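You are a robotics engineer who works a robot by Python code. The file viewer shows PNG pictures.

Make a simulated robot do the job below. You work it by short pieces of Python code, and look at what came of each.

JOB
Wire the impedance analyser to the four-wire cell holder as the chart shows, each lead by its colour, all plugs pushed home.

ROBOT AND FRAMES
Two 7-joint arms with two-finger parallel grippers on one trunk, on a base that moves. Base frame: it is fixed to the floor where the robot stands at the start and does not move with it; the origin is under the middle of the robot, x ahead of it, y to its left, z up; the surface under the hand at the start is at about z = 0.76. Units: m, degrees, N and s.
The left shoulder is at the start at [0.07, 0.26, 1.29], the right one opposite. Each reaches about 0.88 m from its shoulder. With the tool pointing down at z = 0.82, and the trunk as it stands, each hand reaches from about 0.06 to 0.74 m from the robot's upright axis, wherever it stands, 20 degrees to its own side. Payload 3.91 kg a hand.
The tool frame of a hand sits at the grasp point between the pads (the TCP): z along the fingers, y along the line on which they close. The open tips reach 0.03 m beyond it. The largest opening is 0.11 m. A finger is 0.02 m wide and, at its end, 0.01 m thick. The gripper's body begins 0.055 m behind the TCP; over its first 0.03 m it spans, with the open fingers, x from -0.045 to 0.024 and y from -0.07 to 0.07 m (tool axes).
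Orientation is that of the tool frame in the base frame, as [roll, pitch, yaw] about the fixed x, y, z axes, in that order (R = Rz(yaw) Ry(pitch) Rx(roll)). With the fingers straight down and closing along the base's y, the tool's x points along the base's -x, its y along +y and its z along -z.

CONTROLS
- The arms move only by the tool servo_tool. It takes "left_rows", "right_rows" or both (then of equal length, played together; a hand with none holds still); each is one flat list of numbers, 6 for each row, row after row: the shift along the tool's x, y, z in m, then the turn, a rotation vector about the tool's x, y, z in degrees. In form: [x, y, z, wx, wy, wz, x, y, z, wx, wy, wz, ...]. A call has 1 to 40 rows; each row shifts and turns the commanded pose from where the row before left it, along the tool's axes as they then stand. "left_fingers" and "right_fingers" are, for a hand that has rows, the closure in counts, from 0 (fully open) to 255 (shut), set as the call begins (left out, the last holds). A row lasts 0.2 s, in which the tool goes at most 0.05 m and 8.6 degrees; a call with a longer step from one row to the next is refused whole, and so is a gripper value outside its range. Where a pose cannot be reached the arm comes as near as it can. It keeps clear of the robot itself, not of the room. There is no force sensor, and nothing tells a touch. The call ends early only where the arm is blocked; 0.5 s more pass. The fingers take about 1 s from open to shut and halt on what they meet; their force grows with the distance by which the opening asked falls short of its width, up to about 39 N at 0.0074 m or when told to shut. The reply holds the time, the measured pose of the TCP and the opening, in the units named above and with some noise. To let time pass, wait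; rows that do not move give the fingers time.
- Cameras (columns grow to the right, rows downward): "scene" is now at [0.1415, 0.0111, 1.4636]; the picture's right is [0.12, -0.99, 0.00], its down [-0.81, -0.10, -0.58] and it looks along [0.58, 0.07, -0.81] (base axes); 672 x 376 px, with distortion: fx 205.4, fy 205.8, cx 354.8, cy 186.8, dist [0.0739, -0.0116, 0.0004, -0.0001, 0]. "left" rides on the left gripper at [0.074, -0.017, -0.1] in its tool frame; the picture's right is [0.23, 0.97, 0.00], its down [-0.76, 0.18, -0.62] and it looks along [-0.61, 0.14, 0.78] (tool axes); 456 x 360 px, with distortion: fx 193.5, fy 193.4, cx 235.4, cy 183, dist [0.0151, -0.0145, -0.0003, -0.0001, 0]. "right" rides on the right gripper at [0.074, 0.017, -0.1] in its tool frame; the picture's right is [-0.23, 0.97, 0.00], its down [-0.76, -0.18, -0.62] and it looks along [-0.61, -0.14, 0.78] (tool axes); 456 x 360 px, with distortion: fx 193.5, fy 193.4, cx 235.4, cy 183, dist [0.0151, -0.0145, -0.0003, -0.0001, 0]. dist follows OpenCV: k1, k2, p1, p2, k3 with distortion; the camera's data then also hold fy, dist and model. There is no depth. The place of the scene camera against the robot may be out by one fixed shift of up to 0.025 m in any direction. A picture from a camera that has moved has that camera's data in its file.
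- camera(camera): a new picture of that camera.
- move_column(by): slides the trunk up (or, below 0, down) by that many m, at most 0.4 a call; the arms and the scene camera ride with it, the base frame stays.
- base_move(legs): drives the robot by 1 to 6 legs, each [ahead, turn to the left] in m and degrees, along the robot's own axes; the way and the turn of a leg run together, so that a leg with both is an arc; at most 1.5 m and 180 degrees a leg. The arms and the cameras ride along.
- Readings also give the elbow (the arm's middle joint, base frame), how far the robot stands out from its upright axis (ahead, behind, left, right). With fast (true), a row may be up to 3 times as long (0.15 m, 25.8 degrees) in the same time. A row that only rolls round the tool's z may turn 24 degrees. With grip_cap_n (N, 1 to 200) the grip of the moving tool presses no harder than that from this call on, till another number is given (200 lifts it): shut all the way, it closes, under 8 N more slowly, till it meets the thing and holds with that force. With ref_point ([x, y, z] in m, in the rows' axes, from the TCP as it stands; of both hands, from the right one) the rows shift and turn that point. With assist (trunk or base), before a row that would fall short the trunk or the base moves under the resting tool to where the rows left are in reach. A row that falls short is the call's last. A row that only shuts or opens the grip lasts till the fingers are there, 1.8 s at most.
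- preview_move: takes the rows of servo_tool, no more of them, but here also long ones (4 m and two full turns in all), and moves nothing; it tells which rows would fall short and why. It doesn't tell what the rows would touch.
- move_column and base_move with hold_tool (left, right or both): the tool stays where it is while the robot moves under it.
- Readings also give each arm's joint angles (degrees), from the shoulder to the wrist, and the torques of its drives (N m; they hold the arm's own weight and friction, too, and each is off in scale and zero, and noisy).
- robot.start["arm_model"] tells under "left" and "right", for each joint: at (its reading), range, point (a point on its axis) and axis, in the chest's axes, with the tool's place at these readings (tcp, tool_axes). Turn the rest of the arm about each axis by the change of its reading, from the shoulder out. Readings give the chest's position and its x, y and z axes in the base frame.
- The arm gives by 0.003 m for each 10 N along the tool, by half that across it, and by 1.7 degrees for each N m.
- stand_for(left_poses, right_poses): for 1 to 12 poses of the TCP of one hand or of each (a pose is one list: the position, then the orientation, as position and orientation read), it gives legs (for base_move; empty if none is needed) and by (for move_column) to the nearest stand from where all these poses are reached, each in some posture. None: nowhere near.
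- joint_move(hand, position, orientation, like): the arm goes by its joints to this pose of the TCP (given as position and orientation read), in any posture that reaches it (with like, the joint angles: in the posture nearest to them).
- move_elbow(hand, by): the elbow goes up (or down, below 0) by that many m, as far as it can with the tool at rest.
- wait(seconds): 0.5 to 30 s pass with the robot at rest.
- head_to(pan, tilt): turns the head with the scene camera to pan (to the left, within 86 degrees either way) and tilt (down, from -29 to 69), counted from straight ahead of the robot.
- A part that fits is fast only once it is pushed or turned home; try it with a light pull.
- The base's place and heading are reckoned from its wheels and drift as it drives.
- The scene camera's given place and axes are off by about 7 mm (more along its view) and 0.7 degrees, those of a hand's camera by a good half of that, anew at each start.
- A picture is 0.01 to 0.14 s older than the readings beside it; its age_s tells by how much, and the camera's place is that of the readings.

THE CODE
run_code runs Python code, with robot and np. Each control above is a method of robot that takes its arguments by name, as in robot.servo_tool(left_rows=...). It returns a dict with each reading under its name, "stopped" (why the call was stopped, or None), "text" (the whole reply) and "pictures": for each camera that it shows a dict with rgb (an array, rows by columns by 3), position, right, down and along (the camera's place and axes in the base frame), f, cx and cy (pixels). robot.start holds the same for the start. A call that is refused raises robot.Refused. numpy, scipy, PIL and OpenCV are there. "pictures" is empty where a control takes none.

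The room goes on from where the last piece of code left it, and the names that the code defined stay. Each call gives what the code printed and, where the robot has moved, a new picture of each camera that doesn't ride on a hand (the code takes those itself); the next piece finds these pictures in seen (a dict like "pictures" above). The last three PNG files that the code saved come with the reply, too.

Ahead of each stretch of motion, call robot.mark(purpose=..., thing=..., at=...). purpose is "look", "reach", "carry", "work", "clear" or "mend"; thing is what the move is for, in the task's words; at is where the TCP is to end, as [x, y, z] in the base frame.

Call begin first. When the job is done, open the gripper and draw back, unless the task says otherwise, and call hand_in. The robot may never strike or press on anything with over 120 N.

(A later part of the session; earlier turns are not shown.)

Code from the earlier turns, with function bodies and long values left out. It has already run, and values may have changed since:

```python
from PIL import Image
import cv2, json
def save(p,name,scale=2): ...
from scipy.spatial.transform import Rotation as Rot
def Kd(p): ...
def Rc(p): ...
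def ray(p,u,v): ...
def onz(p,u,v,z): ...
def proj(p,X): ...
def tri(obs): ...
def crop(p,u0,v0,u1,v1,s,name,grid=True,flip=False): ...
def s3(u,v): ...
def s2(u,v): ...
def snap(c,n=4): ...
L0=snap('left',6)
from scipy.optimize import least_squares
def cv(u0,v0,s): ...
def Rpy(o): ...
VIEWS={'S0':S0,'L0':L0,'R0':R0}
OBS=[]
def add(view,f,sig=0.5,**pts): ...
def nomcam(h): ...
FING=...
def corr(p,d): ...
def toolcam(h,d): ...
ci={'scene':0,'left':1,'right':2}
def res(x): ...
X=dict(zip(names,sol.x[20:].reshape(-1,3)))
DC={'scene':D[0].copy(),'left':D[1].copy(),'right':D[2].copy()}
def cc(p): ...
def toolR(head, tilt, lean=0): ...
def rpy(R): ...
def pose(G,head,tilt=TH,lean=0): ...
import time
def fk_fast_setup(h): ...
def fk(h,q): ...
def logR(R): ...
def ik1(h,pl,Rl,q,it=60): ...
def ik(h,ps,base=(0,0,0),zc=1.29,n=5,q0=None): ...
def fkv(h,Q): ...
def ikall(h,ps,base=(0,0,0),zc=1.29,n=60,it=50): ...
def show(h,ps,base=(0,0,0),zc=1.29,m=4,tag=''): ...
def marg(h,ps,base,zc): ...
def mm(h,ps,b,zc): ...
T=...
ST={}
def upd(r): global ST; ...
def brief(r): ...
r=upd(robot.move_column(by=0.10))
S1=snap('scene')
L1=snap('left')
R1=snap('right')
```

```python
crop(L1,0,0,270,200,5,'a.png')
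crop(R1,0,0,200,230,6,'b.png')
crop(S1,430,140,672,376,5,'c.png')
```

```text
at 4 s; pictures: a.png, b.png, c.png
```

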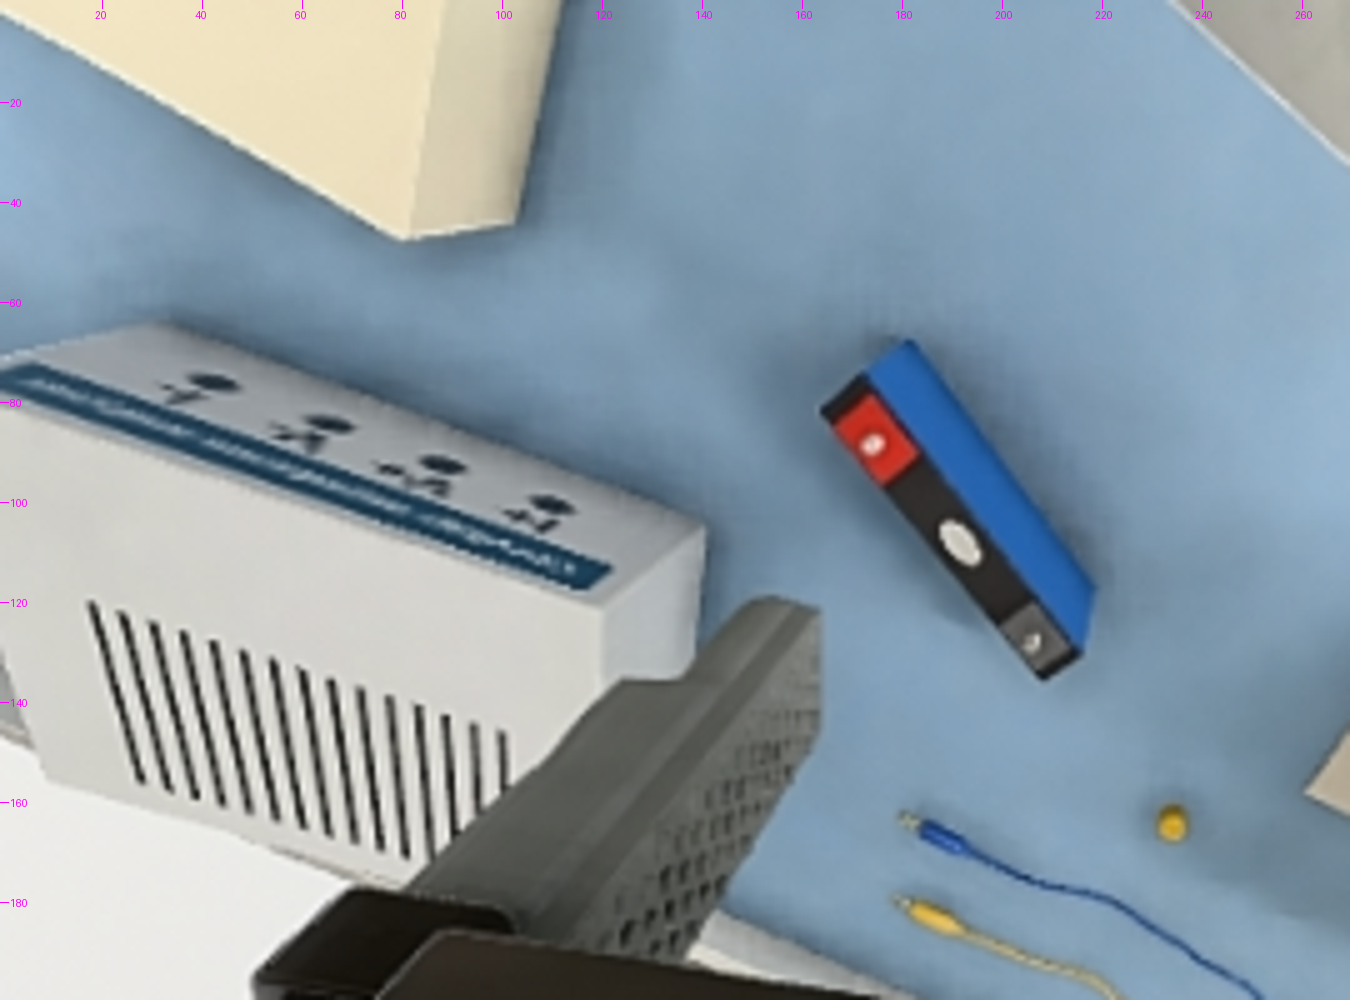

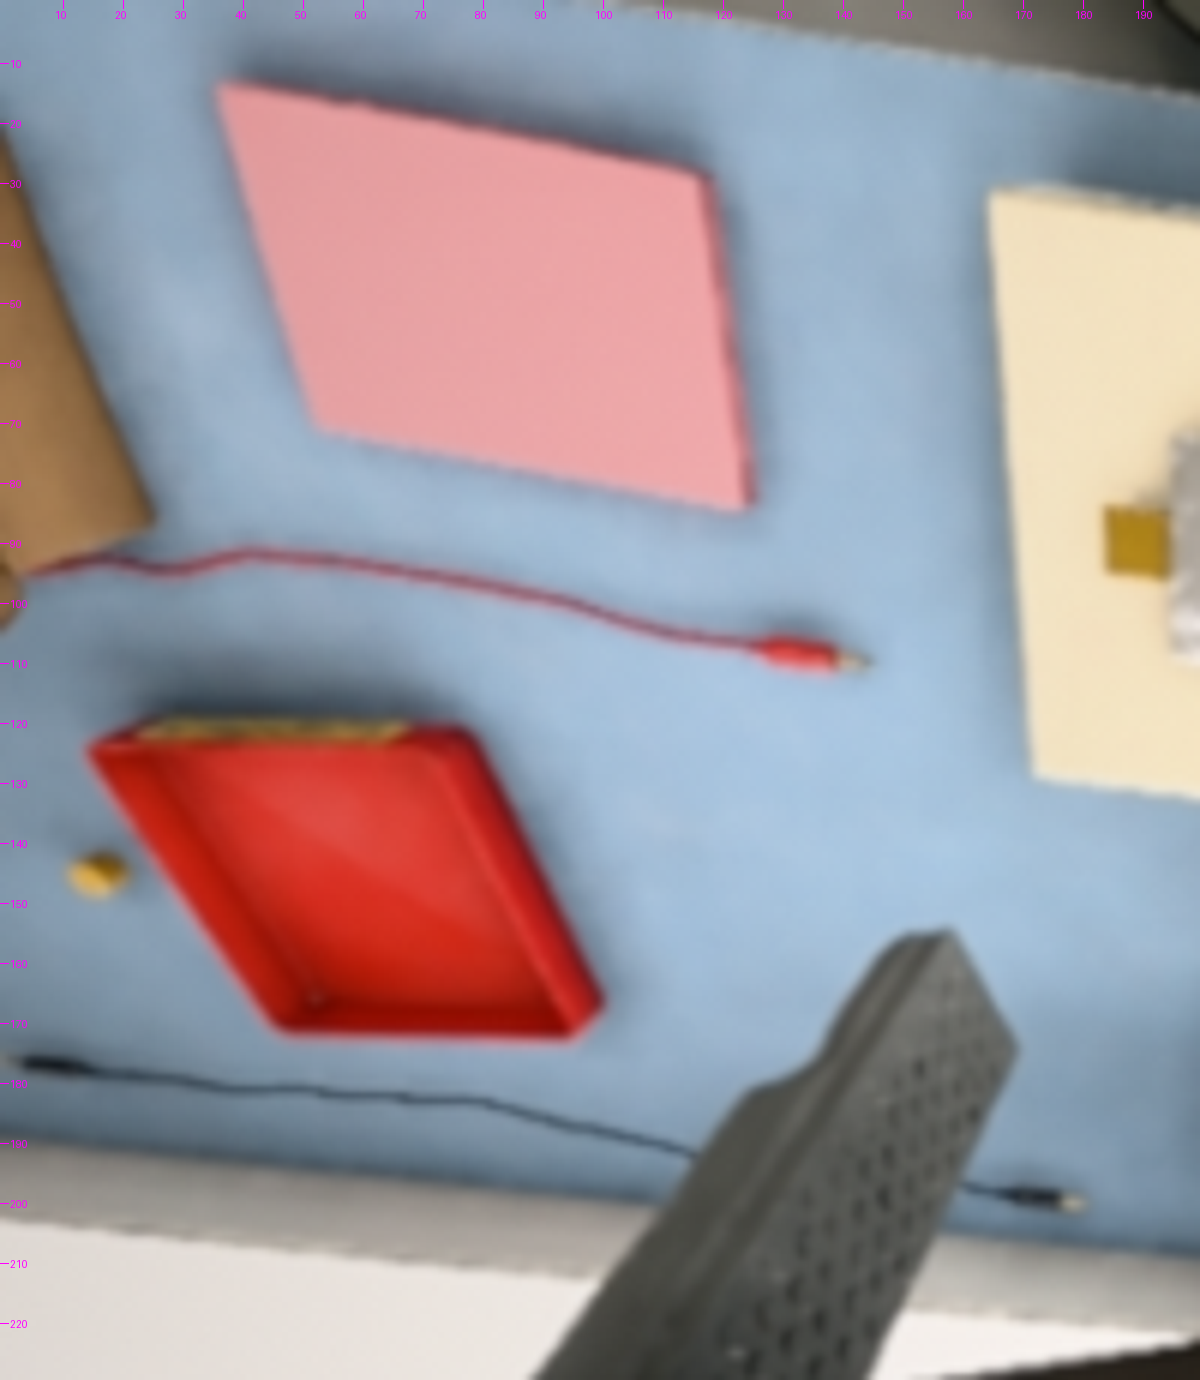

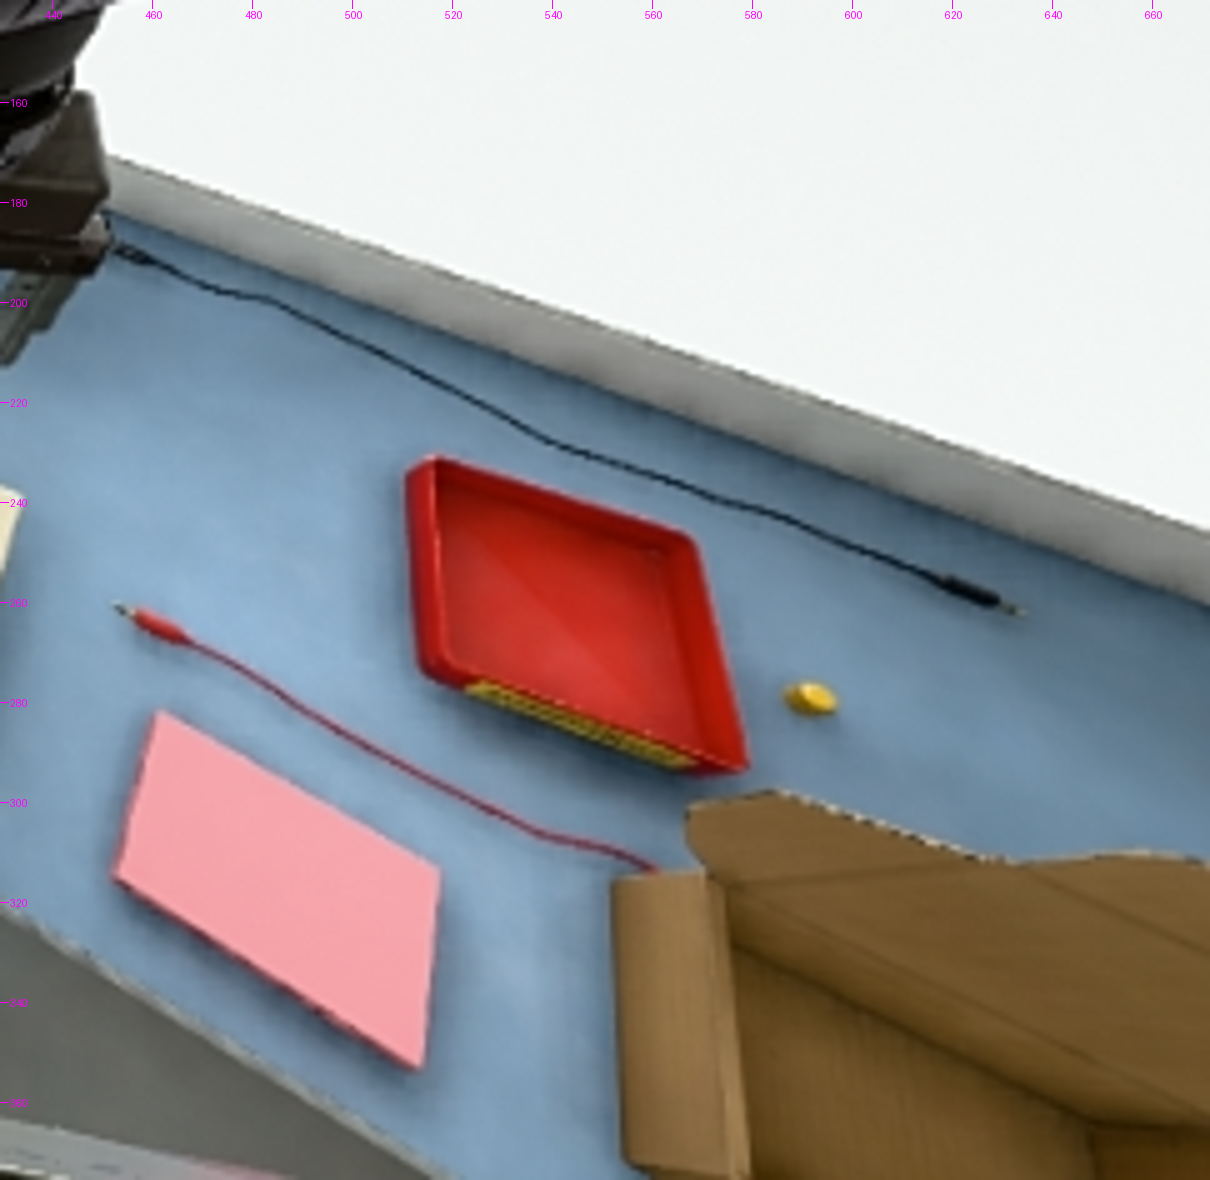

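```python
def projRt(R,t,p,Xs):
    c=(np.atleast_2d(Xs)-t)@R; x=c[:,0]/c[:,2];y=c[:,1]/c[:,2];r2=x*x+y*y;k1,k2,p1,p2,k3=p['dist'];g=1+k1*r2+k2*r2*r2
    return np.c_[p['f']*(x*g+2*p1*x*y+p2*(r2+2*x*x))+p['cx'],p['fy']*(y*g+p1*(r2+2*y*y)+2*p2*x*y)+p['cy']]
def expR(w): return cv2.Rodrigues(np.array(w,float))[0]
for k in ['S0','L0','R0']: VIEWS[k]['stand']=0
STAND=1
for k,v in dict(S1=S1,L1=L1,R1=R1).items(): v['stand']=1;VIEWS[k]=v
add('S1',cv(340,200,9),hbl=(317,110),hbr=(852,353),hfr=(715,836),hfl=(108,512),scb=(537,303),scf=(446,530),tabl=(320,343),tabr=(670,516),p1=(1098,736),rc=(1093,587))
add('S1',cv(430,140,5),p2=(441,872),p3=(421,1067),p4=(114,874),cap2=(811,698),kfar=(971,591),tray1=(436,456),tray2=(749,769),boxc=(704,871),boxb=(612,881))
add('S0',cv(270,130,8),hfl=(217,1163))
add('S0',cv(370,150,8),cap2=(1102,378),kfar=(1196,167),tray2=(1073,493),boxc=(1081,659),boxb=(985,732))
add('R1',cv(150,10,6),hfr=(88,131),hfl=(812,242),hbl=(686,783),hbr=(133,717),scf=(442,363),scb=(419,657),tabr=(237,483),tabl=(622,535),Im=(464,942),Vm=(556,937),Vp=(648,932),Ip=(742,927),llb=(851,964),llt=(859,998),lrb=(371,992),lrt=(365,1026),vent=(790,1147))
add('R1',cv(0,0,6),p1=(742,512),p2=(314,430),p3=(214,86),p4=(702,177),rc=(797,654),cap2=(98,876),kfar=(55,1064),tray1=(573,1042),tray2=(86,749),boxb=(157,519))
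add('L1',cv(0,0,5),Im=(213,383),Vm=(330,424),Vp=(443,465),Ip=(551,504),llb=(613,567),llt=(589,592),lrb=(36,362),vent=(503,732),hbl=(403,241),disc=(960,542),tr=(873,443),tb=(1032,642),b1=(1044,681),b2=(1083,654),b3=(820,409),cap=(1172,823),stand=(1305,794),bc=(941,837))
OBS[:]=[o for o in OBS if o[1] not in('rt','bt')]
TOOLCAM={}
for h,s in (('left',-1),('right',1)):
    t,R=nomcam(h); TOOLCAM[h]=(np.array([.074,s*.017,-.1]),R)
# exact nominal rotation: mirror-average of both
M=np.diag([1,-1,1.]);Rl=TOOLCAM['left'][1];Rr=TOOLCAM['right'][1];Rm=M@Rr@np.diag([-1,1,1.]);u,s,v=np.linalg.svd(Rl+Rm);Rl=u@v
TOOLCAM['left']=(TOOLCAM['left'][0],Rl);TOOLCAM['right']=(TOOLCAM['right'][0],M@Rl@np.diag([-1,1,1.]))
SAMEZ=[('Ip','Vp'),('Ip','Vm'),('Ip','Im'),('hbl','hbr'),('hbl','hfr'),('hbl','hfl'),('p1','p2'),('p1','p3'),('p1','p4'),('bc','rc'),('bc','kfar'),('llt','lrt'),('llb','lrb'),('scb','scf')]
ROWS=[['Ip','Vp','Vm','Im']]
def standT(s): # reported -> world
    R=expR([0,0,s[2]]);c=np.array([.3,.05,0]);return R,c-R@c+np.array([s[0],s[1],0])
def BA(verbose=True):
    global X,DC,SO,VO,FT,BAsol
    cnt={}
    for o in OBS: cnt[o[1]]=cnt.get(o[1],0)+1
    names=sorted(k for k in cnt if cnt[k]>=2 or k in X);vs=list(VIEWS);ns=STAND+1;ni={k:i for i,k in enumerate(names)}
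    X0=np.array([X[k] if k in X else tri([(cc(VIEWS[v]),*uv) for v,n,uv,s in OBS if n==k])[0] for k in names])
    byv={v:[o for o in OBS if o[0]==v and o[1] in ni] for v in vs};vs=[v for v in vs if byv[v]]
    pre={v:(Rc(VIEWS[v]),VIEWS[v]['position'],[ni[o[1]] for o in byv[v]],np.array([o[2] for o in byv[v]]),np.array([o[3] for o in byv[v]])[:,None]) for v in vs}
    a=20;b=a+3*ns;c=b+6*len(vs)
    def res(x):
        D=x[:18].reshape(3,6);S=x[a:b].reshape(-1,3);VV=x[b:c].reshape(-1,6);XX=x[c:].reshape(-1,3);r=[]
        ED=[expR(d[3:]) for d in D];TS=[standT(s) for s in S]
        for j,v in enumerate(vs):
            p=VIEWS[v];R,t,idx,uv,sg=pre[v];k=ci[p['cam']];t=t+R@D[k,:3]+VV[j,:3];R=expR(VV[j,3:])@R@ED[k];Rs,ts=TS[p['stand']]
            r.append(((projRt(Rs@R,Rs@t+ts,p,XX[idx])-uv)/sg).ravel())
        for h in FING:
            t,R=TOOLCAM[h];k=ci[h]
            r.append((projRt(R@ED[k],t+R@D[k,:3],L0,np.array([[sx*x[18],sy*.055,x[19]] for (sx,sy),uv in FING[h]]))-np.array([uv for _,uv in FING[h]])).ravel()/.7)
        r+=[D[0]/np.array([.015]*3+[.012]*3),D[1]/np.array([.004]*3+[.006]*3),D[2]/np.array([.004]*3+[.006]*3),[(x[18]-.01)/.002,(x[19]-.03)/.002]]
        r+=[S[-1]/1e-5,(np.diff(S,axis=0)/np.array([.01,.01,.02])).ravel(),(VV/np.array([.0005]*3+[.0012]*3)).ravel(),((XX-X0)/.3).ravel()]
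        r.append([(XX[ni[u],2]-XX[ni[w],2])/.0007 for u,w in SAMEZ if u in ni and w in ni])
        for row in ROWS:
            if all(k in ni for k in row): r.append((np.diff(XX[[ni[k] for k in row]],2,axis=0)/.0002).ravel())
        return np.concatenate(r)
    x0=np.r_[np.array([DC[k] for k in ci]).ravel(),.01,.03,np.zeros(3*ns+6*len(vs)),X0.ravel()]
    sol=least_squares(res,x0,x_scale=.01,loss='soft_l1',f_scale=2,max_nfev=25);x=sol.x;BAsol=sol
    DC={k:x[6*i:6*i+6] for k,i in ci.items()};FT=x[18:20];SO=x[a:b].reshape(-1,3);VO=dict(zip(vs,x[b:c].reshape(-1,6)));X=dict(zip(names,x[c:].reshape(-1,3)))
    i=0;bad=[]
    for v in vs:
        for o in byv[v]:
            e=sol.fun[i:i+2]*o[3];i+=2
            if np.linalg.norm(e)>2.5*o[3]:bad.append((v,o[1],e.round(1).tolist()))
    if verbose: print('rms',np.sqrt(np.mean(sol.fun[:i]**2)).round(2),'bad',bad,'\nDC',DC,'FT',FT,'\nSO',SO.round(4).tolist())
t0=time.time();BA();print(time.time()-t0)
for k in X: print(k,X[k])
Sc=cc(S1);Rc1=cc(R1)
print('rim base',onz(Sc,*cv(430,140,5)(150,226),.759),onz(Sc,*cv(430,140,5)(1100,568),.759))
print('rim base R',onz(Rc1,*cv(0,0,6)(1100,1240),.759),onz(Rc1,*cv(0,0,6)(100,1153),.759))
for z in [.79,.81,.83]: print(z,'rim top',onz(Sc,*cv(430,140,5)(150,169),z),onz(Sc,*cv(430,140,5)(1100,493),z),onz(Rc1,*cv(0,0,6)(1100,1330),z),onz(Rc1,*cv(0,0,6)(100,1228),z))
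print('black near',onz(Rc1,*cv(0,0,6)(1033,1196),.765),onz(Sc,*cv(430,140,5)(131,254),.765))
```

```text
rms 0.42 bad [] 
DC {'scene': array([ 0.0184, -0.0043, -0.0008,  0.0039,  0.0052, -0.0069]), 'left': array([-0.0018,  0.0034,  0.0013, -0.0045, -0.0049, -0.    ]), 'right': array([ 0.0016,  0.0022,  0.0086,  0.0005, -0.0033, -0.0031])} FT [0.0097 0.0295] 
SO [[0.0001, -0.001, -0.0007], [-0.0, 0.0, 0.0]]
4.859160900115967
Im [0.5987 0.1069 0.8015]
Ip [0.5594 0.2469 0.8015]
Vm [0.5856 0.1535 0.8015]
Vp [0.5725 0.2002 0.8015]
b1 [0.4699 0.4788 0.8452]
b2 [0.4453 0.4859 0.8469]
b3 [0.4242 0.339  0.8463]
bc [0.6411 0.4984 0.7647]
boxb [ 0.4861 -0.4579  0.7587]
boxc [ 0.4685 -0.4326  0.8656]
cap [0.5377 0.611  0.7669]
cap2 [ 0.6783 -0.5555  0.7694]
disc [0.4346 0.412  0.8485]
hbl [0.4702 0.1837 0.8402]
hbr [ 0.4887 -0.0546  0.8402]
hfl [0.2723 0.168  0.8403]
hfr [ 0.2919 -0.0698  0.8403]
kfar [ 0.8296 -0.6509  0.7646]
llb [0.5466 0.2912 0.8402]
llt [0.5479 0.2915 0.8684]
lrb [0.6106 0.0639 0.8399]
lrt [0.6122 0.0628 0.8685]
p1 [ 0.4266 -0.1916  0.7728]
p2 [ 0.4295 -0.363   0.7727]
p3 [ 0.3154 -0.3636  0.7728]
p4 [ 0.3122 -0.1915  0.7728]
rc [ 0.4869 -0.1801  0.7647]
scb [0.4322 0.0609 0.8563]
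scf [0.33   0.0531 0.8564]
stand [0.4709 0.6671 0.7598]
tabl [0.3742 0.1293 0.8456]
tabr [ 0.3857 -0.016   0.8442]
tb [0.4509 0.4616 0.8563]
tr [0.419 0.363 0.856]
tray1 [ 0.7192 -0.3143  0.7937]
tray2 [ 0.5906 -0.5062  0.7907]
vent [0.6334 0.2843 0.8813]
rim base [ 0.8637 -0.0754  0.759 ] [ 0.9083 -0.7344  0.759 ]
rim base R [ 0.8528 -0.0312  0.759 ] [ 0.9086 -0.6645  0.759 ]
0.79 rim top [ 0.9024 -0.0518  0.79  ] [ 0.948  -0.7126  0.79  ] [ 0.9078 -0.0224  0.79  ] [ 0.9442 -0.6554  0.79  ]
0.81 rim top [ 0.8814 -0.0493  0.81  ] [ 0.9259 -0.6931  0.81  ] [ 0.883 -0.019  0.81 ] [ 0.9181 -0.6279  0.81  ]
0.83 rim top [ 0.8604 -0.0468  0.83  ] [ 0.9037 -0.6736  0.83  ] [ 0.8583 -0.0156  0.83  ] [ 0.892  -0.6004  0.83  ]
black near [ 0.8147 -0.074   0.765 ] [ 0.816  -0.0689  0.765 ]
at 4 s; pictures: none, as the robot has not moved
```

```python
from scipy.interpolate import PchipInterpolator
GZ=0.024
def cur(h): return np.array(ST[h+'_position']),Rpy(ST[h+'_orientation'])
def par(p,R):
    G=p+R[:,2]*GZ; y=R[:,1]; head=np.degrees(np.arctan2(-y[0],y[1])); lean=np.degrees(np.arcsin(y[2]))
    R0_=toolR(head,0,lean); tilt=np.degrees(np.arctan2(-R[:,2]@R0_[:,0],R[:,2]@R0_[:,2])); return np.r_[G,head,tilt,lean]
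def unpar(w):
    R=toolR(w[3],w[4],w[5]); return np.array(w[:3])-R[:,2]*GZ,R
def plan(h,wps,v=0.035,w=7.,start=None,ease=3,minrows=2):
    W=[par(*cur(h)) if start is None else np.array(start,float)]+[np.array(list(x)+[0]*(6-len(x)),float) for x in wps];W=np.array(W)
    d=np.diff(W,axis=0);c=np.maximum(np.linalg.norm(d[:,:3],axis=1)/v,np.linalg.norm(d[:,3:],axis=1)/w)+1e-6;s=np.r_[0,np.cumsum(c)]
    f=PchipInterpolator(s,W) if len(W)>2 else (lambda t:W[0]+np.outer(t/s[-1],W[1]-W[0]))
    ss=np.linspace(0,s[-1],400);Q=f(ss);dq=np.diff(Q,axis=0);cc_=np.r_[0,np.cumsum(np.maximum(np.linalg.norm(dq[:,:3],axis=1)/v,np.linalg.norm(dq[:,3:],axis=1)/w)+1e-9)]
    n=minrows
    while True:
        i=np.arange(n);sp=np.minimum(1,np.minimum(i+1,n-i)/ease)
        if sp.sum()>=cc_[-1]:break
        n+=1
    u=np.r_[0,np.cumsum(sp)]/sp.sum()*cc_[-1];Q=f(np.interp(u,cc_,ss));rows=[];p0,R0_=unpar(Q[0])
    for q in Q[1:]:
        p1,R1_=unpar(q);rows.append(np.r_[R0_.T@(p1-p0),np.degrees(logR(R0_.T@R1_))]);p0,R0_=p1,R1_
    return np.array(rows),Q
def fl(a): return [float(x) for x in np.ravel(a)]
def prev(h,rows): return robot.preview_move(**{h+'_rows':fl(rows)})['text']
def cnt(gap): return int(round(255*(1-gap/0.11)))
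def state(h):
    print(h,'G',par(*cur(h)).round(4),'gap',ST[h+'_finger_gap'],'q',ST[h+'_joint angles'],'elbow',ST[h+'_elbow'],'chest z',ST['chest position'][2],'stopped',ST['stopped'],'t',ST['clock'])
def go(h,wps,gap=None,purpose=None,thing=None,force=False,kw={},**k):
    rows,Q=plan(h,wps,**k);t=prev(h,rows)
    if 'every row' not in t and not force: print('NOT MOVED',t);return False
    if purpose: robot.mark(purpose=purpose,thing=thing,at=fl(unpar(Q[-1])[0]))
    a={h+'_rows':fl(rows)};a.update(kw)
    if gap is not None:a[h+'_fingers']=cnt(gap)
    r=upd(robot.servo_tool(**a));print(len(rows),'rows');state(h);return True
def basenow():
    c=ST['chest position'];ax=ST['chest axes'][0];return (c[0],c[1],np.degrees(np.arctan2(ax[1],ax[0]))),c[2]
def world(pts):
    b,z=basenow();return np.array(pts)@Rot.from_euler('z',b[2],degrees=True).as_matrix().T+np.array([b[0],b[1],z])
b,z=basenow()
ps=pose([.487,-.18,.89],92);show('right',ps,b,z,m=7)
q1,e,_=ik('right',ps,b,z,n=1,q0=[58,62,-98,93,-41,-4,47]);print(q1,e)
q0=np.array(ST['right_joint angles'])
for t in np.linspace(0,1,9):
    P_,R_,pts,_=fk('right',q0+(q1-q0)*t);print(world(P_).round(3),world(P_+R_@[.074,.017,-.1]).round(3),world(pts[3]).round(2))
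c=toolcam('left',DC['left'])
for uv in [(50,243.5),(425,284),(89,187),(390,232)]:
    o,w_=ray(c,*uv);print([(o+w_*(xx-o[0])/w_[0]).round(4) for xx in(.02,.024)])
```

```text
right (-0.0479, -0.0101, np.float64(24.809555568765855)) 1.391 46
     [  10   -5   34  105   20 -115  241] [ 0.2  -0.17  1.02]
     [  13   -9   42  105    6 -114  247] [ 0.2  -0.14  1.03]
     [ 15  51 -22  98 -80 -24  38] [ 0.33 -0.44  1.16]
     [ 36  63 -62 102 -57 -14  46] [ 0.38 -0.46  1.24]
     [ 55  65 -91 103 -45 -10  51] [ 0.4  -0.45  1.28]
     [  71   63 -115  104  -35   -8   55] [ 0.42 -0.44  1.32]
     [  89   56 -147  105  -17   -5   63] [ 0.46 -0.4   1.36]
[ 59.106   65.0266 -97.141  103.1822 -42.5453  -9.2962  52.1415] 2.5825987077032372e-05
[0.328 0.078 1.221] [0.254 0.063 1.321] [ 0.47 -0.11  1.5 ]
[0.343 0.081 1.193] [0.286 0.101 1.303] [ 0.49 -0.15  1.46]
[0.363 0.079 1.162] [0.346 0.124 1.278] [ 0.5  -0.19  1.42]
[0.387 0.068 1.127] [0.421 0.115 1.239] [ 0.5  -0.23  1.38]
[0.413 0.046 1.088] [0.491 0.068 1.184] [ 0.5  -0.28  1.35]
[0.44  0.011 1.044] [ 0.536 -0.012  1.122] [ 0.48 -0.32  1.32]
[ 0.463 -0.039  0.998] [ 0.544 -0.109  1.062] [ 0.46 -0.37  1.3 ]
[ 0.479 -0.106  0.953] [ 0.519 -0.206  1.016] [ 0.44 -0.41  1.29]
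[ 0.487 -0.187  0.913] [ 0.474 -0.289  0.985] [ 0.41 -0.45  1.29]
[array([ 0.02  , -0.053 , -0.0738]), array([ 0.024 , -0.0502, -0.076 ])]
[array([ 0.02  ,  0.0566, -0.072 ]), array([ 0.024 ,  0.0505, -0.0743])]
[array([ 0.02  , -0.0554, -0.0532]), array([ 0.024 , -0.0524, -0.0571])]
[array([ 0.02  ,  0.0579, -0.0509]), array([ 0.024 ,  0.0518, -0.0549])]
at 4 s; pictures: none, as the robot has not moved
```

```python
robot.mark(purpose='reach',thing='red lead, near plug',at=fl(ps[:3]))
r=upd(robot.joint_move(hand='right',position=fl(ps[:3]),orientation=fl(ps[3:]),like=fl(q1)));state('right')
def look(h,name,n=4):
    p=snap(h,n);p['stand']=STAND;p['st']=dict(ST);VIEWS[name]=p;return p
def marks(p,name,pts,box=None,s=4,flip=False):
    from PIL import ImageDraw
    u0,v0,u1,v1=box or (0,0,p['rgb'].shape[1],p['rgb'].shape[0]);crop(p,u0,v0,u1,v1,s,name)
    im=Image.open(name);d=ImageDraw.Draw(im);q=cc(p)
    for k,Xw in pts.items():
        if (np.array(Xw)-q['position'])@q['along']<.02: continue
        u,v=proj(q,Xw)[0];x,y=(u-u0+.5)*s,(v-v0+.5)*s
        d.ellipse([x-2,y-2,x+2,y+2],outline=(0,255,0));d.text((x+6,y+4),k,fill=(0,160,0))
    im.save(name)
R2=look('right','R2');marks(R2,'a.png',X,(0,0,456,260),3)
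```

```text
right G [ 0.4866 -0.1807  0.8897 91.9312 18.2     0.095 ] gap 0.1101 q [57.4, 65.2, -94.3, 103.0, -43.8, -9.3, 51.7] elbow [0.4013, -0.4534, 1.2878] chest z 1.389 stopped None t 8.4
at 8 s; pictures: scene, a.png
```

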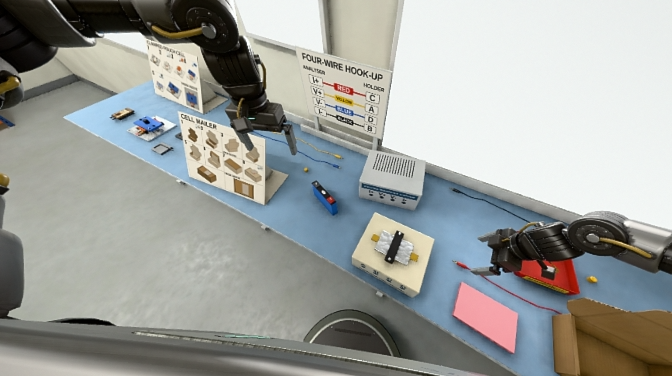

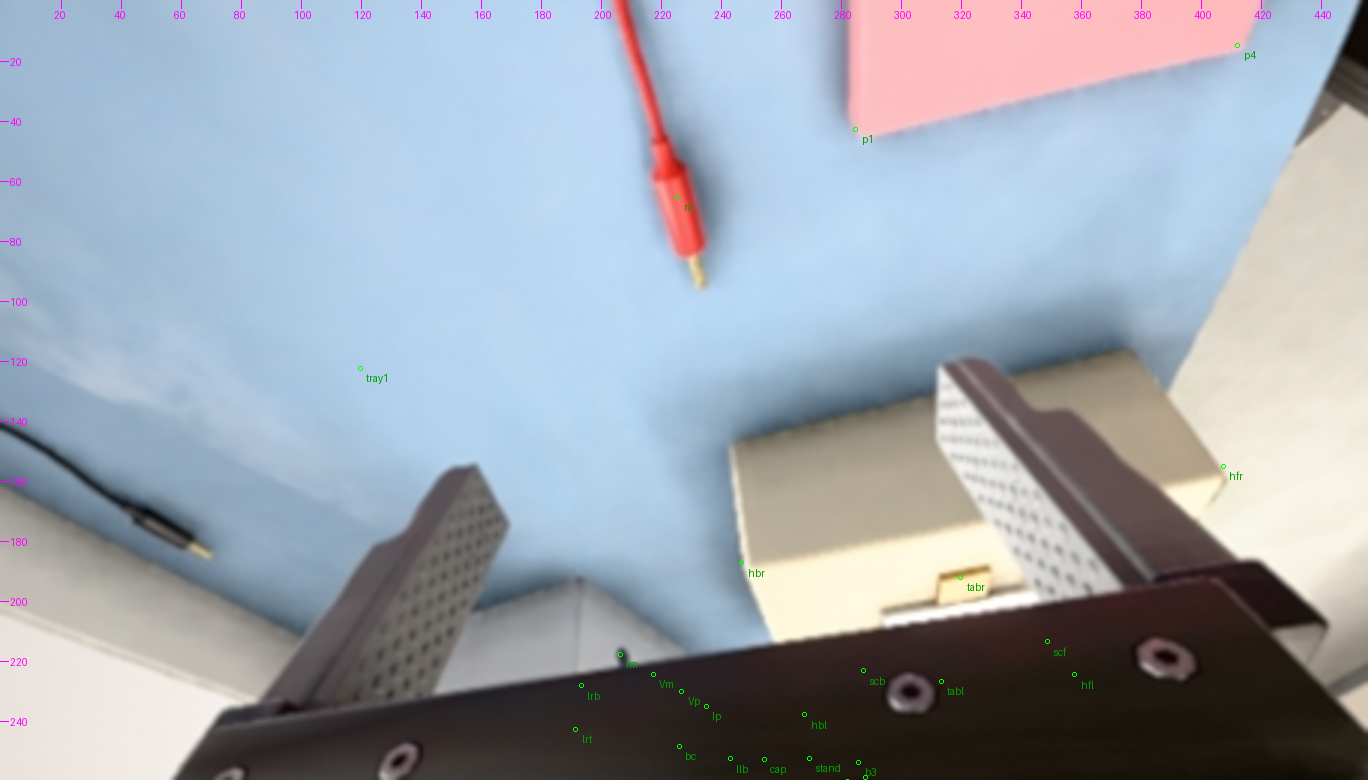

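```python
S2=look('scene','S2')
crop(R2,190,20,310,110,10,'a.png')
crop(R2,180,0,430,230,5,'b.png')
crop(S2,340,130,490,230,9,'c.png')
```

```text
at 8 s; pictures: a.png, b.png, c.png
```

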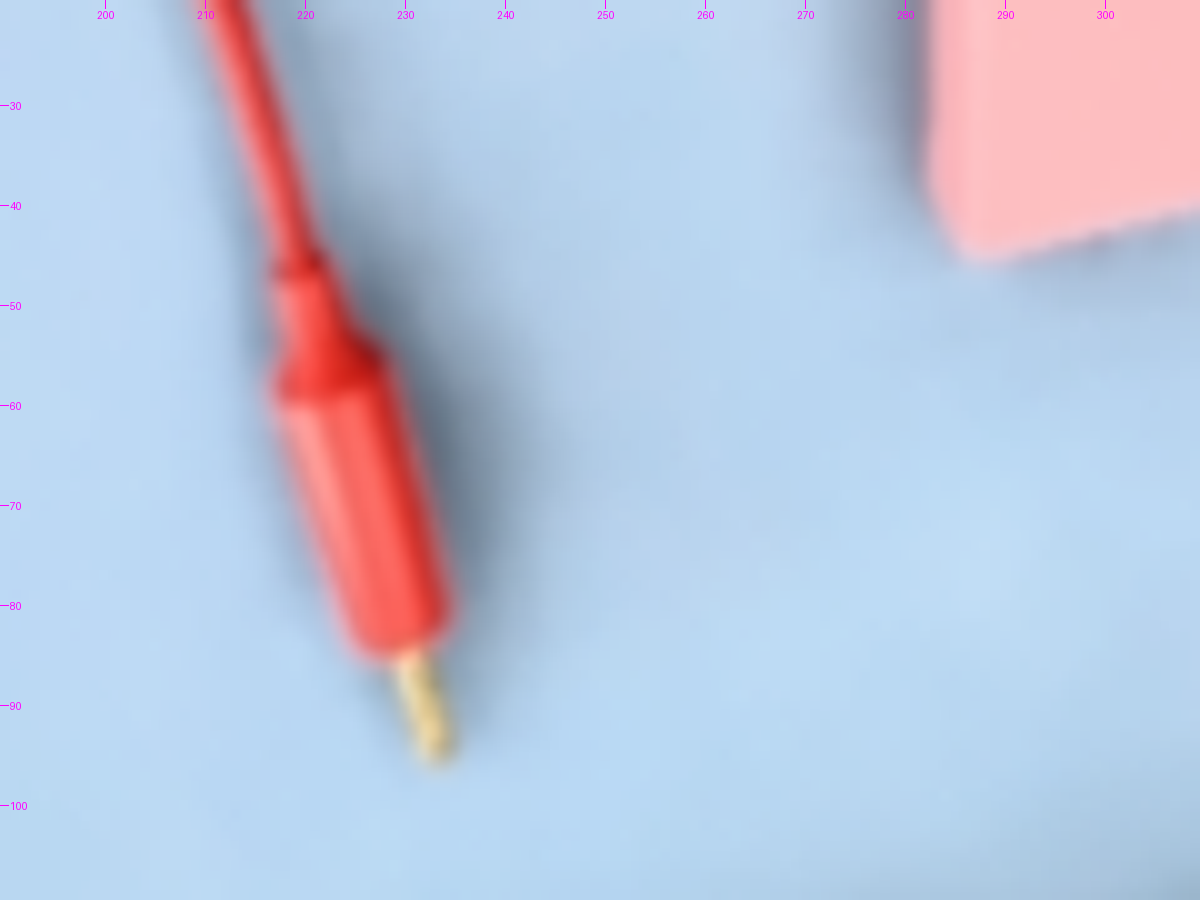

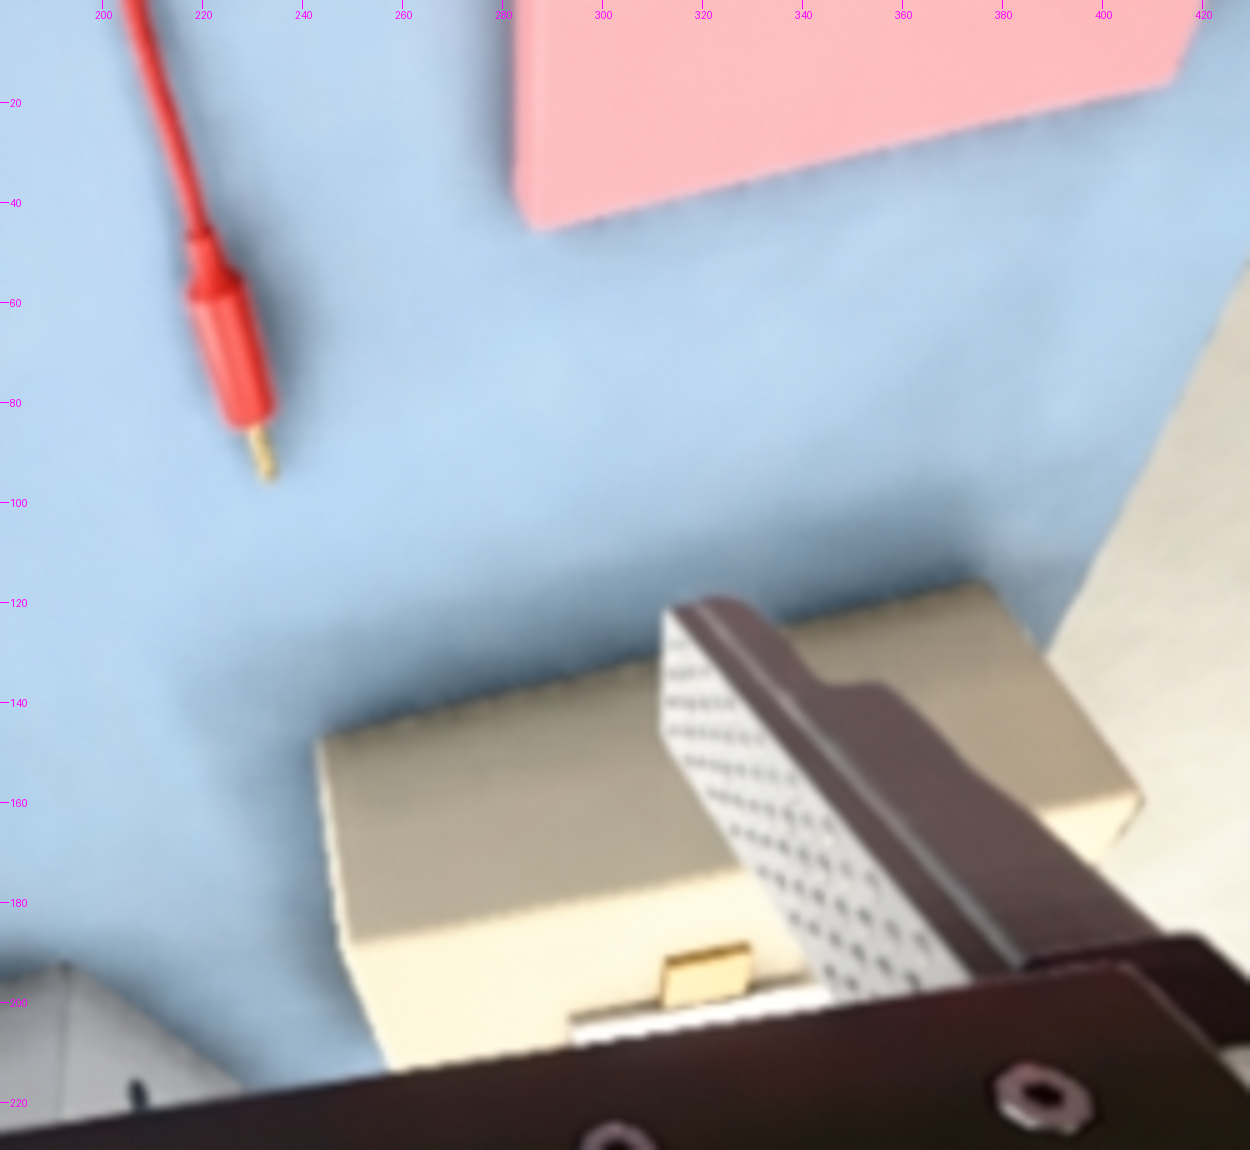

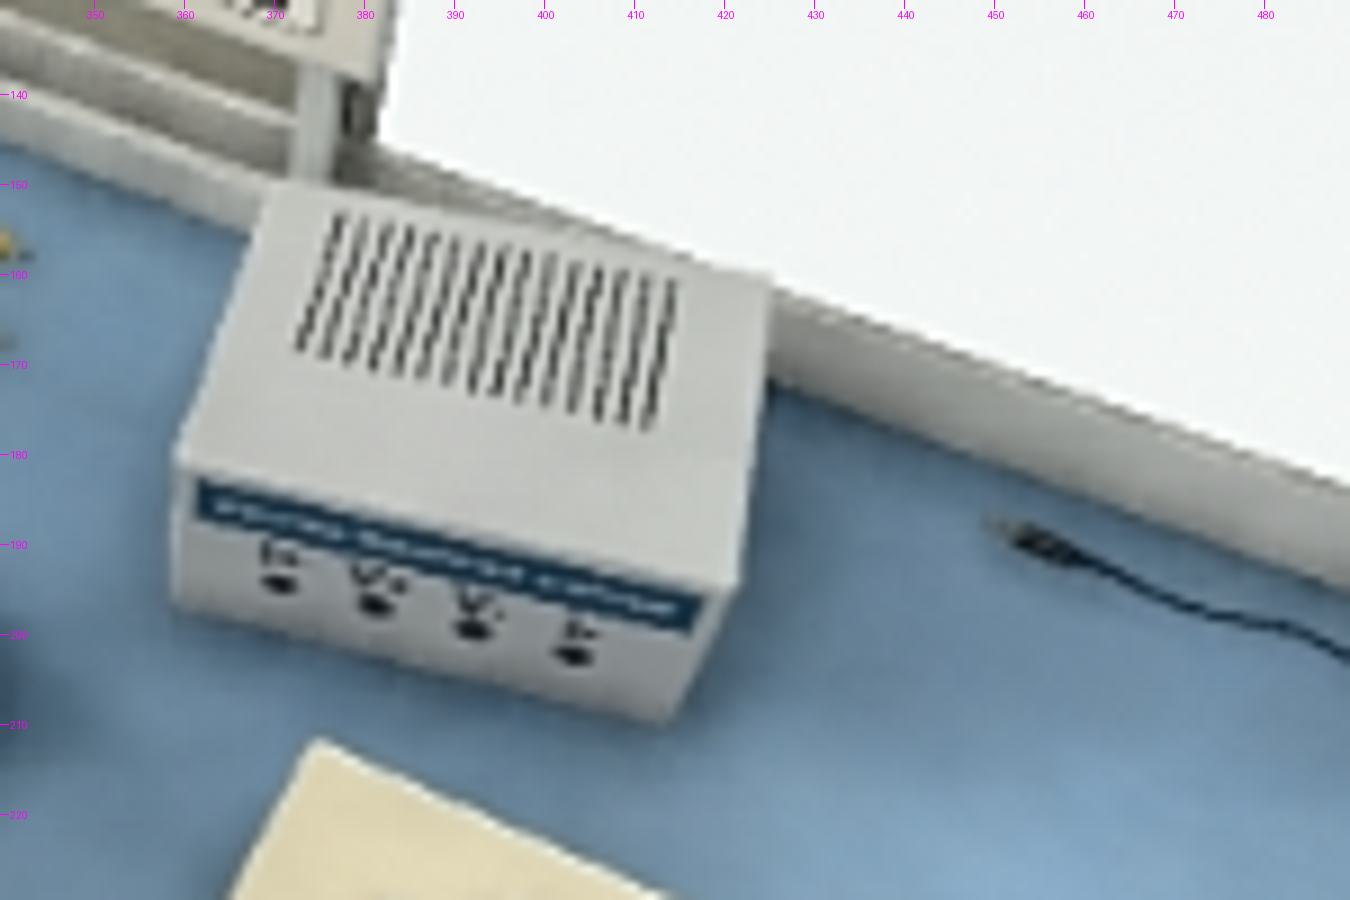

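```python
add('R2',cv(180,0,5),.7,p1=(533,233),p4=(1174,84),hbr=(347,946),hfr=(1142,793))
add('R2',cv(190,20,10),1.0,rc=(360,485))
add('S2',cv(340,130,9),Ip=(280,583),Vp=(376,605),Vm=(474,630),Im=(573,654),llt=(196,477),llb=(196,518),lrt=(706,598),lrb=(692,635),vent=(299,352),hbl=(317,739))
BA()
def cw(name):
    p=VIEWS[name];q=cc(p)
    if name in VO:
        R=expR(VO[name][3:])@Rc(q);q['position']=q['position']+VO[name][:3];Rs,ts=standT(SO[p['stand']]);R=Rs@R;q['position']=Rs@q['position']+ts;q['right'],q['down'],q['along']=R.T
    return q
q=cw('R2');f=cv(190,20,10);zp=X['rc'][2];print(X['rc'],X['p1'],X['Ip'],X['hbr'])
pp={k:onz(q,*f(*xy),zp) for k,xy in dict(tip=(440,768),front=(404,617),rear=(329,362),relief=(299,258),l=(303,510),r=(418,478),pl=(405,710),pr=(447,700),cl=(230,110),cr=(274,100)).items()}
for k in pp:print(k,pp[k])
for a,b_ in [('tip','front'),('front','rear'),('rear','relief'),('l','r'),('pl','pr'),('cl','cr')]:print(a,b_,np.linalg.norm(pp[a]-pp[b_]))
d=pp['tip']-pp['relief'];print(np.degrees(np.arctan2(d[1],d[0])))
f=cv(180,0,5)
for xy,k in [((318,738),'hbr'),((983,579),'hfr')]:
    o,w_=ray(q,*f(*xy));t=((X[k]-o)[:2]@w_[:2])/(w_[:2]@w_[:2]);print('foot',o+t*w_)
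```

```text
rms 0.43 bad [] 
DC {'scene': array([ 0.0183, -0.0045,  0.0004,  0.0029,  0.0048, -0.0073]), 'left': array([-0.0016,  0.0038,  0.0011, -0.0025, -0.0061, -0.0007]), 'right': array([ 0.0016,  0.0023,  0.0084,  0.0004, -0.0029, -0.0033])} FT [0.0097 0.0293] 
SO [[-0.0002, -0.0005, -0.0009], [0.0, -0.0, -0.0]]
[ 0.4865 -0.1788  0.7666] [ 0.4258 -0.1898  0.7754] [0.5579 0.2465 0.8039] [ 0.4868 -0.0537  0.843 ]
tip [ 0.4851 -0.1449  0.7666]
front [ 0.4856 -0.1637  0.7666]
rear [ 0.4877 -0.1906  0.7666]
relief [ 0.4884 -0.2001  0.7666]
l [ 0.4938 -0.1773  0.7666]
r [ 0.4811 -0.1778  0.7666]
pl [ 0.4877 -0.153   0.7666]
pr [ 0.4827 -0.1531  0.7666]
cl [ 0.4916 -0.2129  0.7666]
cr [ 0.4875 -0.2128  0.7666]
tip front 0.018788450554988984
front rear 0.027021794634087555
rear relief 0.00951549637091646
l r 0.012693977214384564
pl pr 0.0050353711359993995
cl cr 0.004135619483401199
93.35756287134849
foot [ 0.4869 -0.0537  0.7637]
foot [ 0.2924 -0.0682  0.7632]
at 8 s; pictures: none, as the robot has not moved
```

```python
def campose(p):
    t,R=TOOLCAM[p['cam']];Rt=Rc(p)@R.T;return p['position']-Rt@t,Rt
def cur(h):
    return campose(dict(robot.camera(camera=h)['pictures'][h],cam=h))
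print(par(*cur('right')))
def hv(a): return np.array([np.cos(np.radians(a)),np.sin(np.radians(a)),0])
C=(pp['front']+pp['rear'])/2;G=C-0.004*hv(93.4)
go('right',[[G[0],G[1],0.797,93.4,18]],gap=0.032,purpose='reach',thing='red lead, near plug',v=0.03)
R3=look('right','R3');crop(R3,170,70,310,200,9,'a.png')
```

```text
[ 0.4858 -0.1798  0.891  92.0794 18.1422  0.1158]
6 rows
right G [ 0.4884 -0.1817  0.7974 93.3643 17.7403 -0.02  ] gap 0.032 q [49.4, 56.9, -97.7, 87.2, -33.3, -6.1, 43.0] elbow [0.4062, -0.418, 1.2331] chest z 1.3889 stopped None t 10.2
at 10 s; pictures: scene, a.png
```

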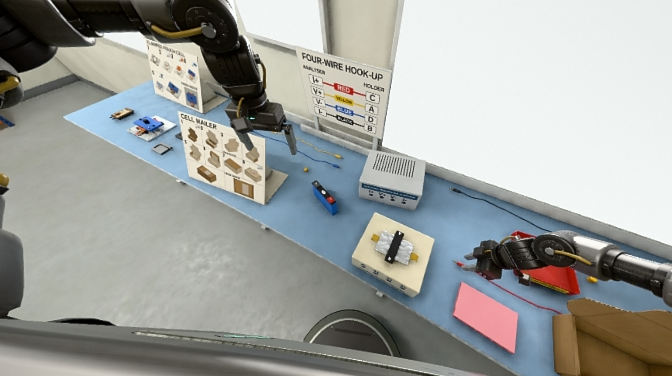

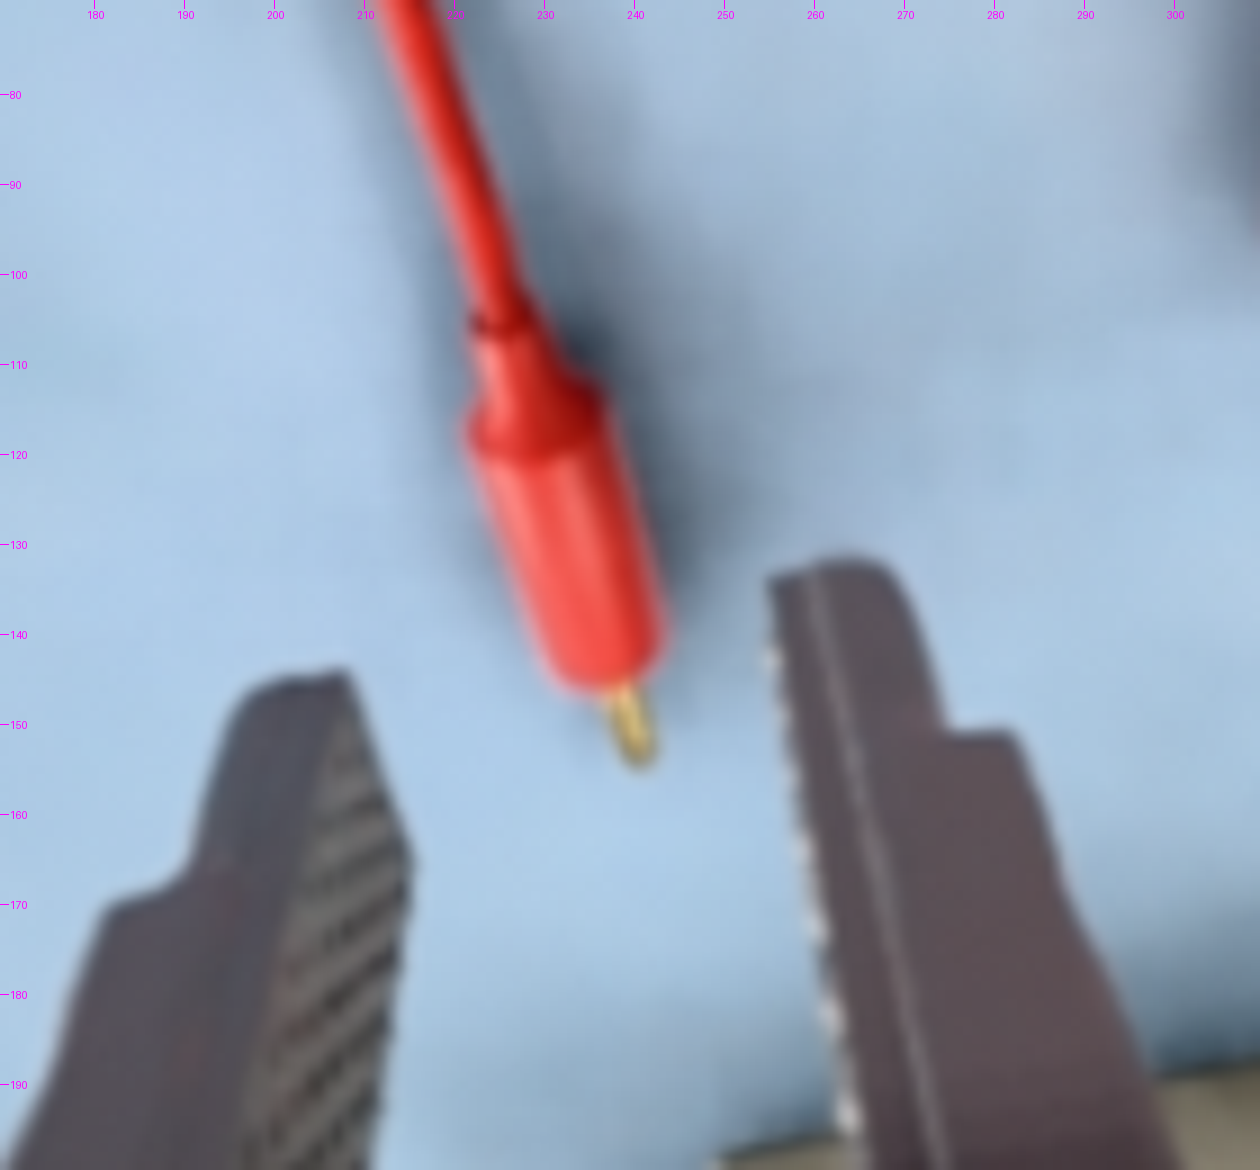

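```python
print(par(np.array(ST['right_position']),Rpy(ST['right_orientation'])),G)
add('R3',cv(170,70,9),.4,r1tip=(636,747),r1rear=(537,420),r1rel=(501,311))
add('R2',cv(190,20,10),.4,r1tip=(435,748),r1rear=(330,371),r1rel=(299,262))
FING2={'right':[((1,1),.032,cv(170,70,9)(766,577)),((1,-1),.032,cv(170,70,9)(349,668)),((-1,-1),.032,cv(170,70,9)(417,862))]}
c=corr(dict(R3,position=TOOLCAM['right'][0],right=TOOLCAM['right'][1][:,0],down=TOOLCAM['right'][1][:,1],along=TOOLCAM['right'][1][:,2]),DC['right'])
for (sx,sy),g,uv in FING2['right']:print(proj(c,[sx*FT[0],sy*g/2,FT[1]])[0],np.array(uv))
marks(R3,'a.png',X,(0,0,456,260),3)
for k in ['r1tip','r1rear','r1rel']:print(k,tri([(cc(VIEWS[v]),*uv) for v,n,uv,s in OBS if n==k]))
crop(R3,180,0,456,230,5,'b.png')
```

```text
[ 0.4877 -0.1821  0.7963 93.3    17.8    -0.    ] [ 0.4869 -0.1811  0.7666]
[253.7848 133.5411] [254.6111 133.6111]
[208.9138 143.1947] [208.2778 143.7222]
[216.8243 165.7853] [215.8333 165.2778]
r1tip (array([ 0.4859, -0.1444,  0.7618]), [0.0005618602984864434, 0.0005618602984862306])
r1rear (array([ 0.4884, -0.1885,  0.7638]), [0.0005584716890432504, 0.0005584716890432903])
r1rel (array([ 0.4894, -0.198 ,  0.7619]), [0.0007043968932494311, 0.0007043968932495001])
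at 10 s; pictures: a.png, b.png
```

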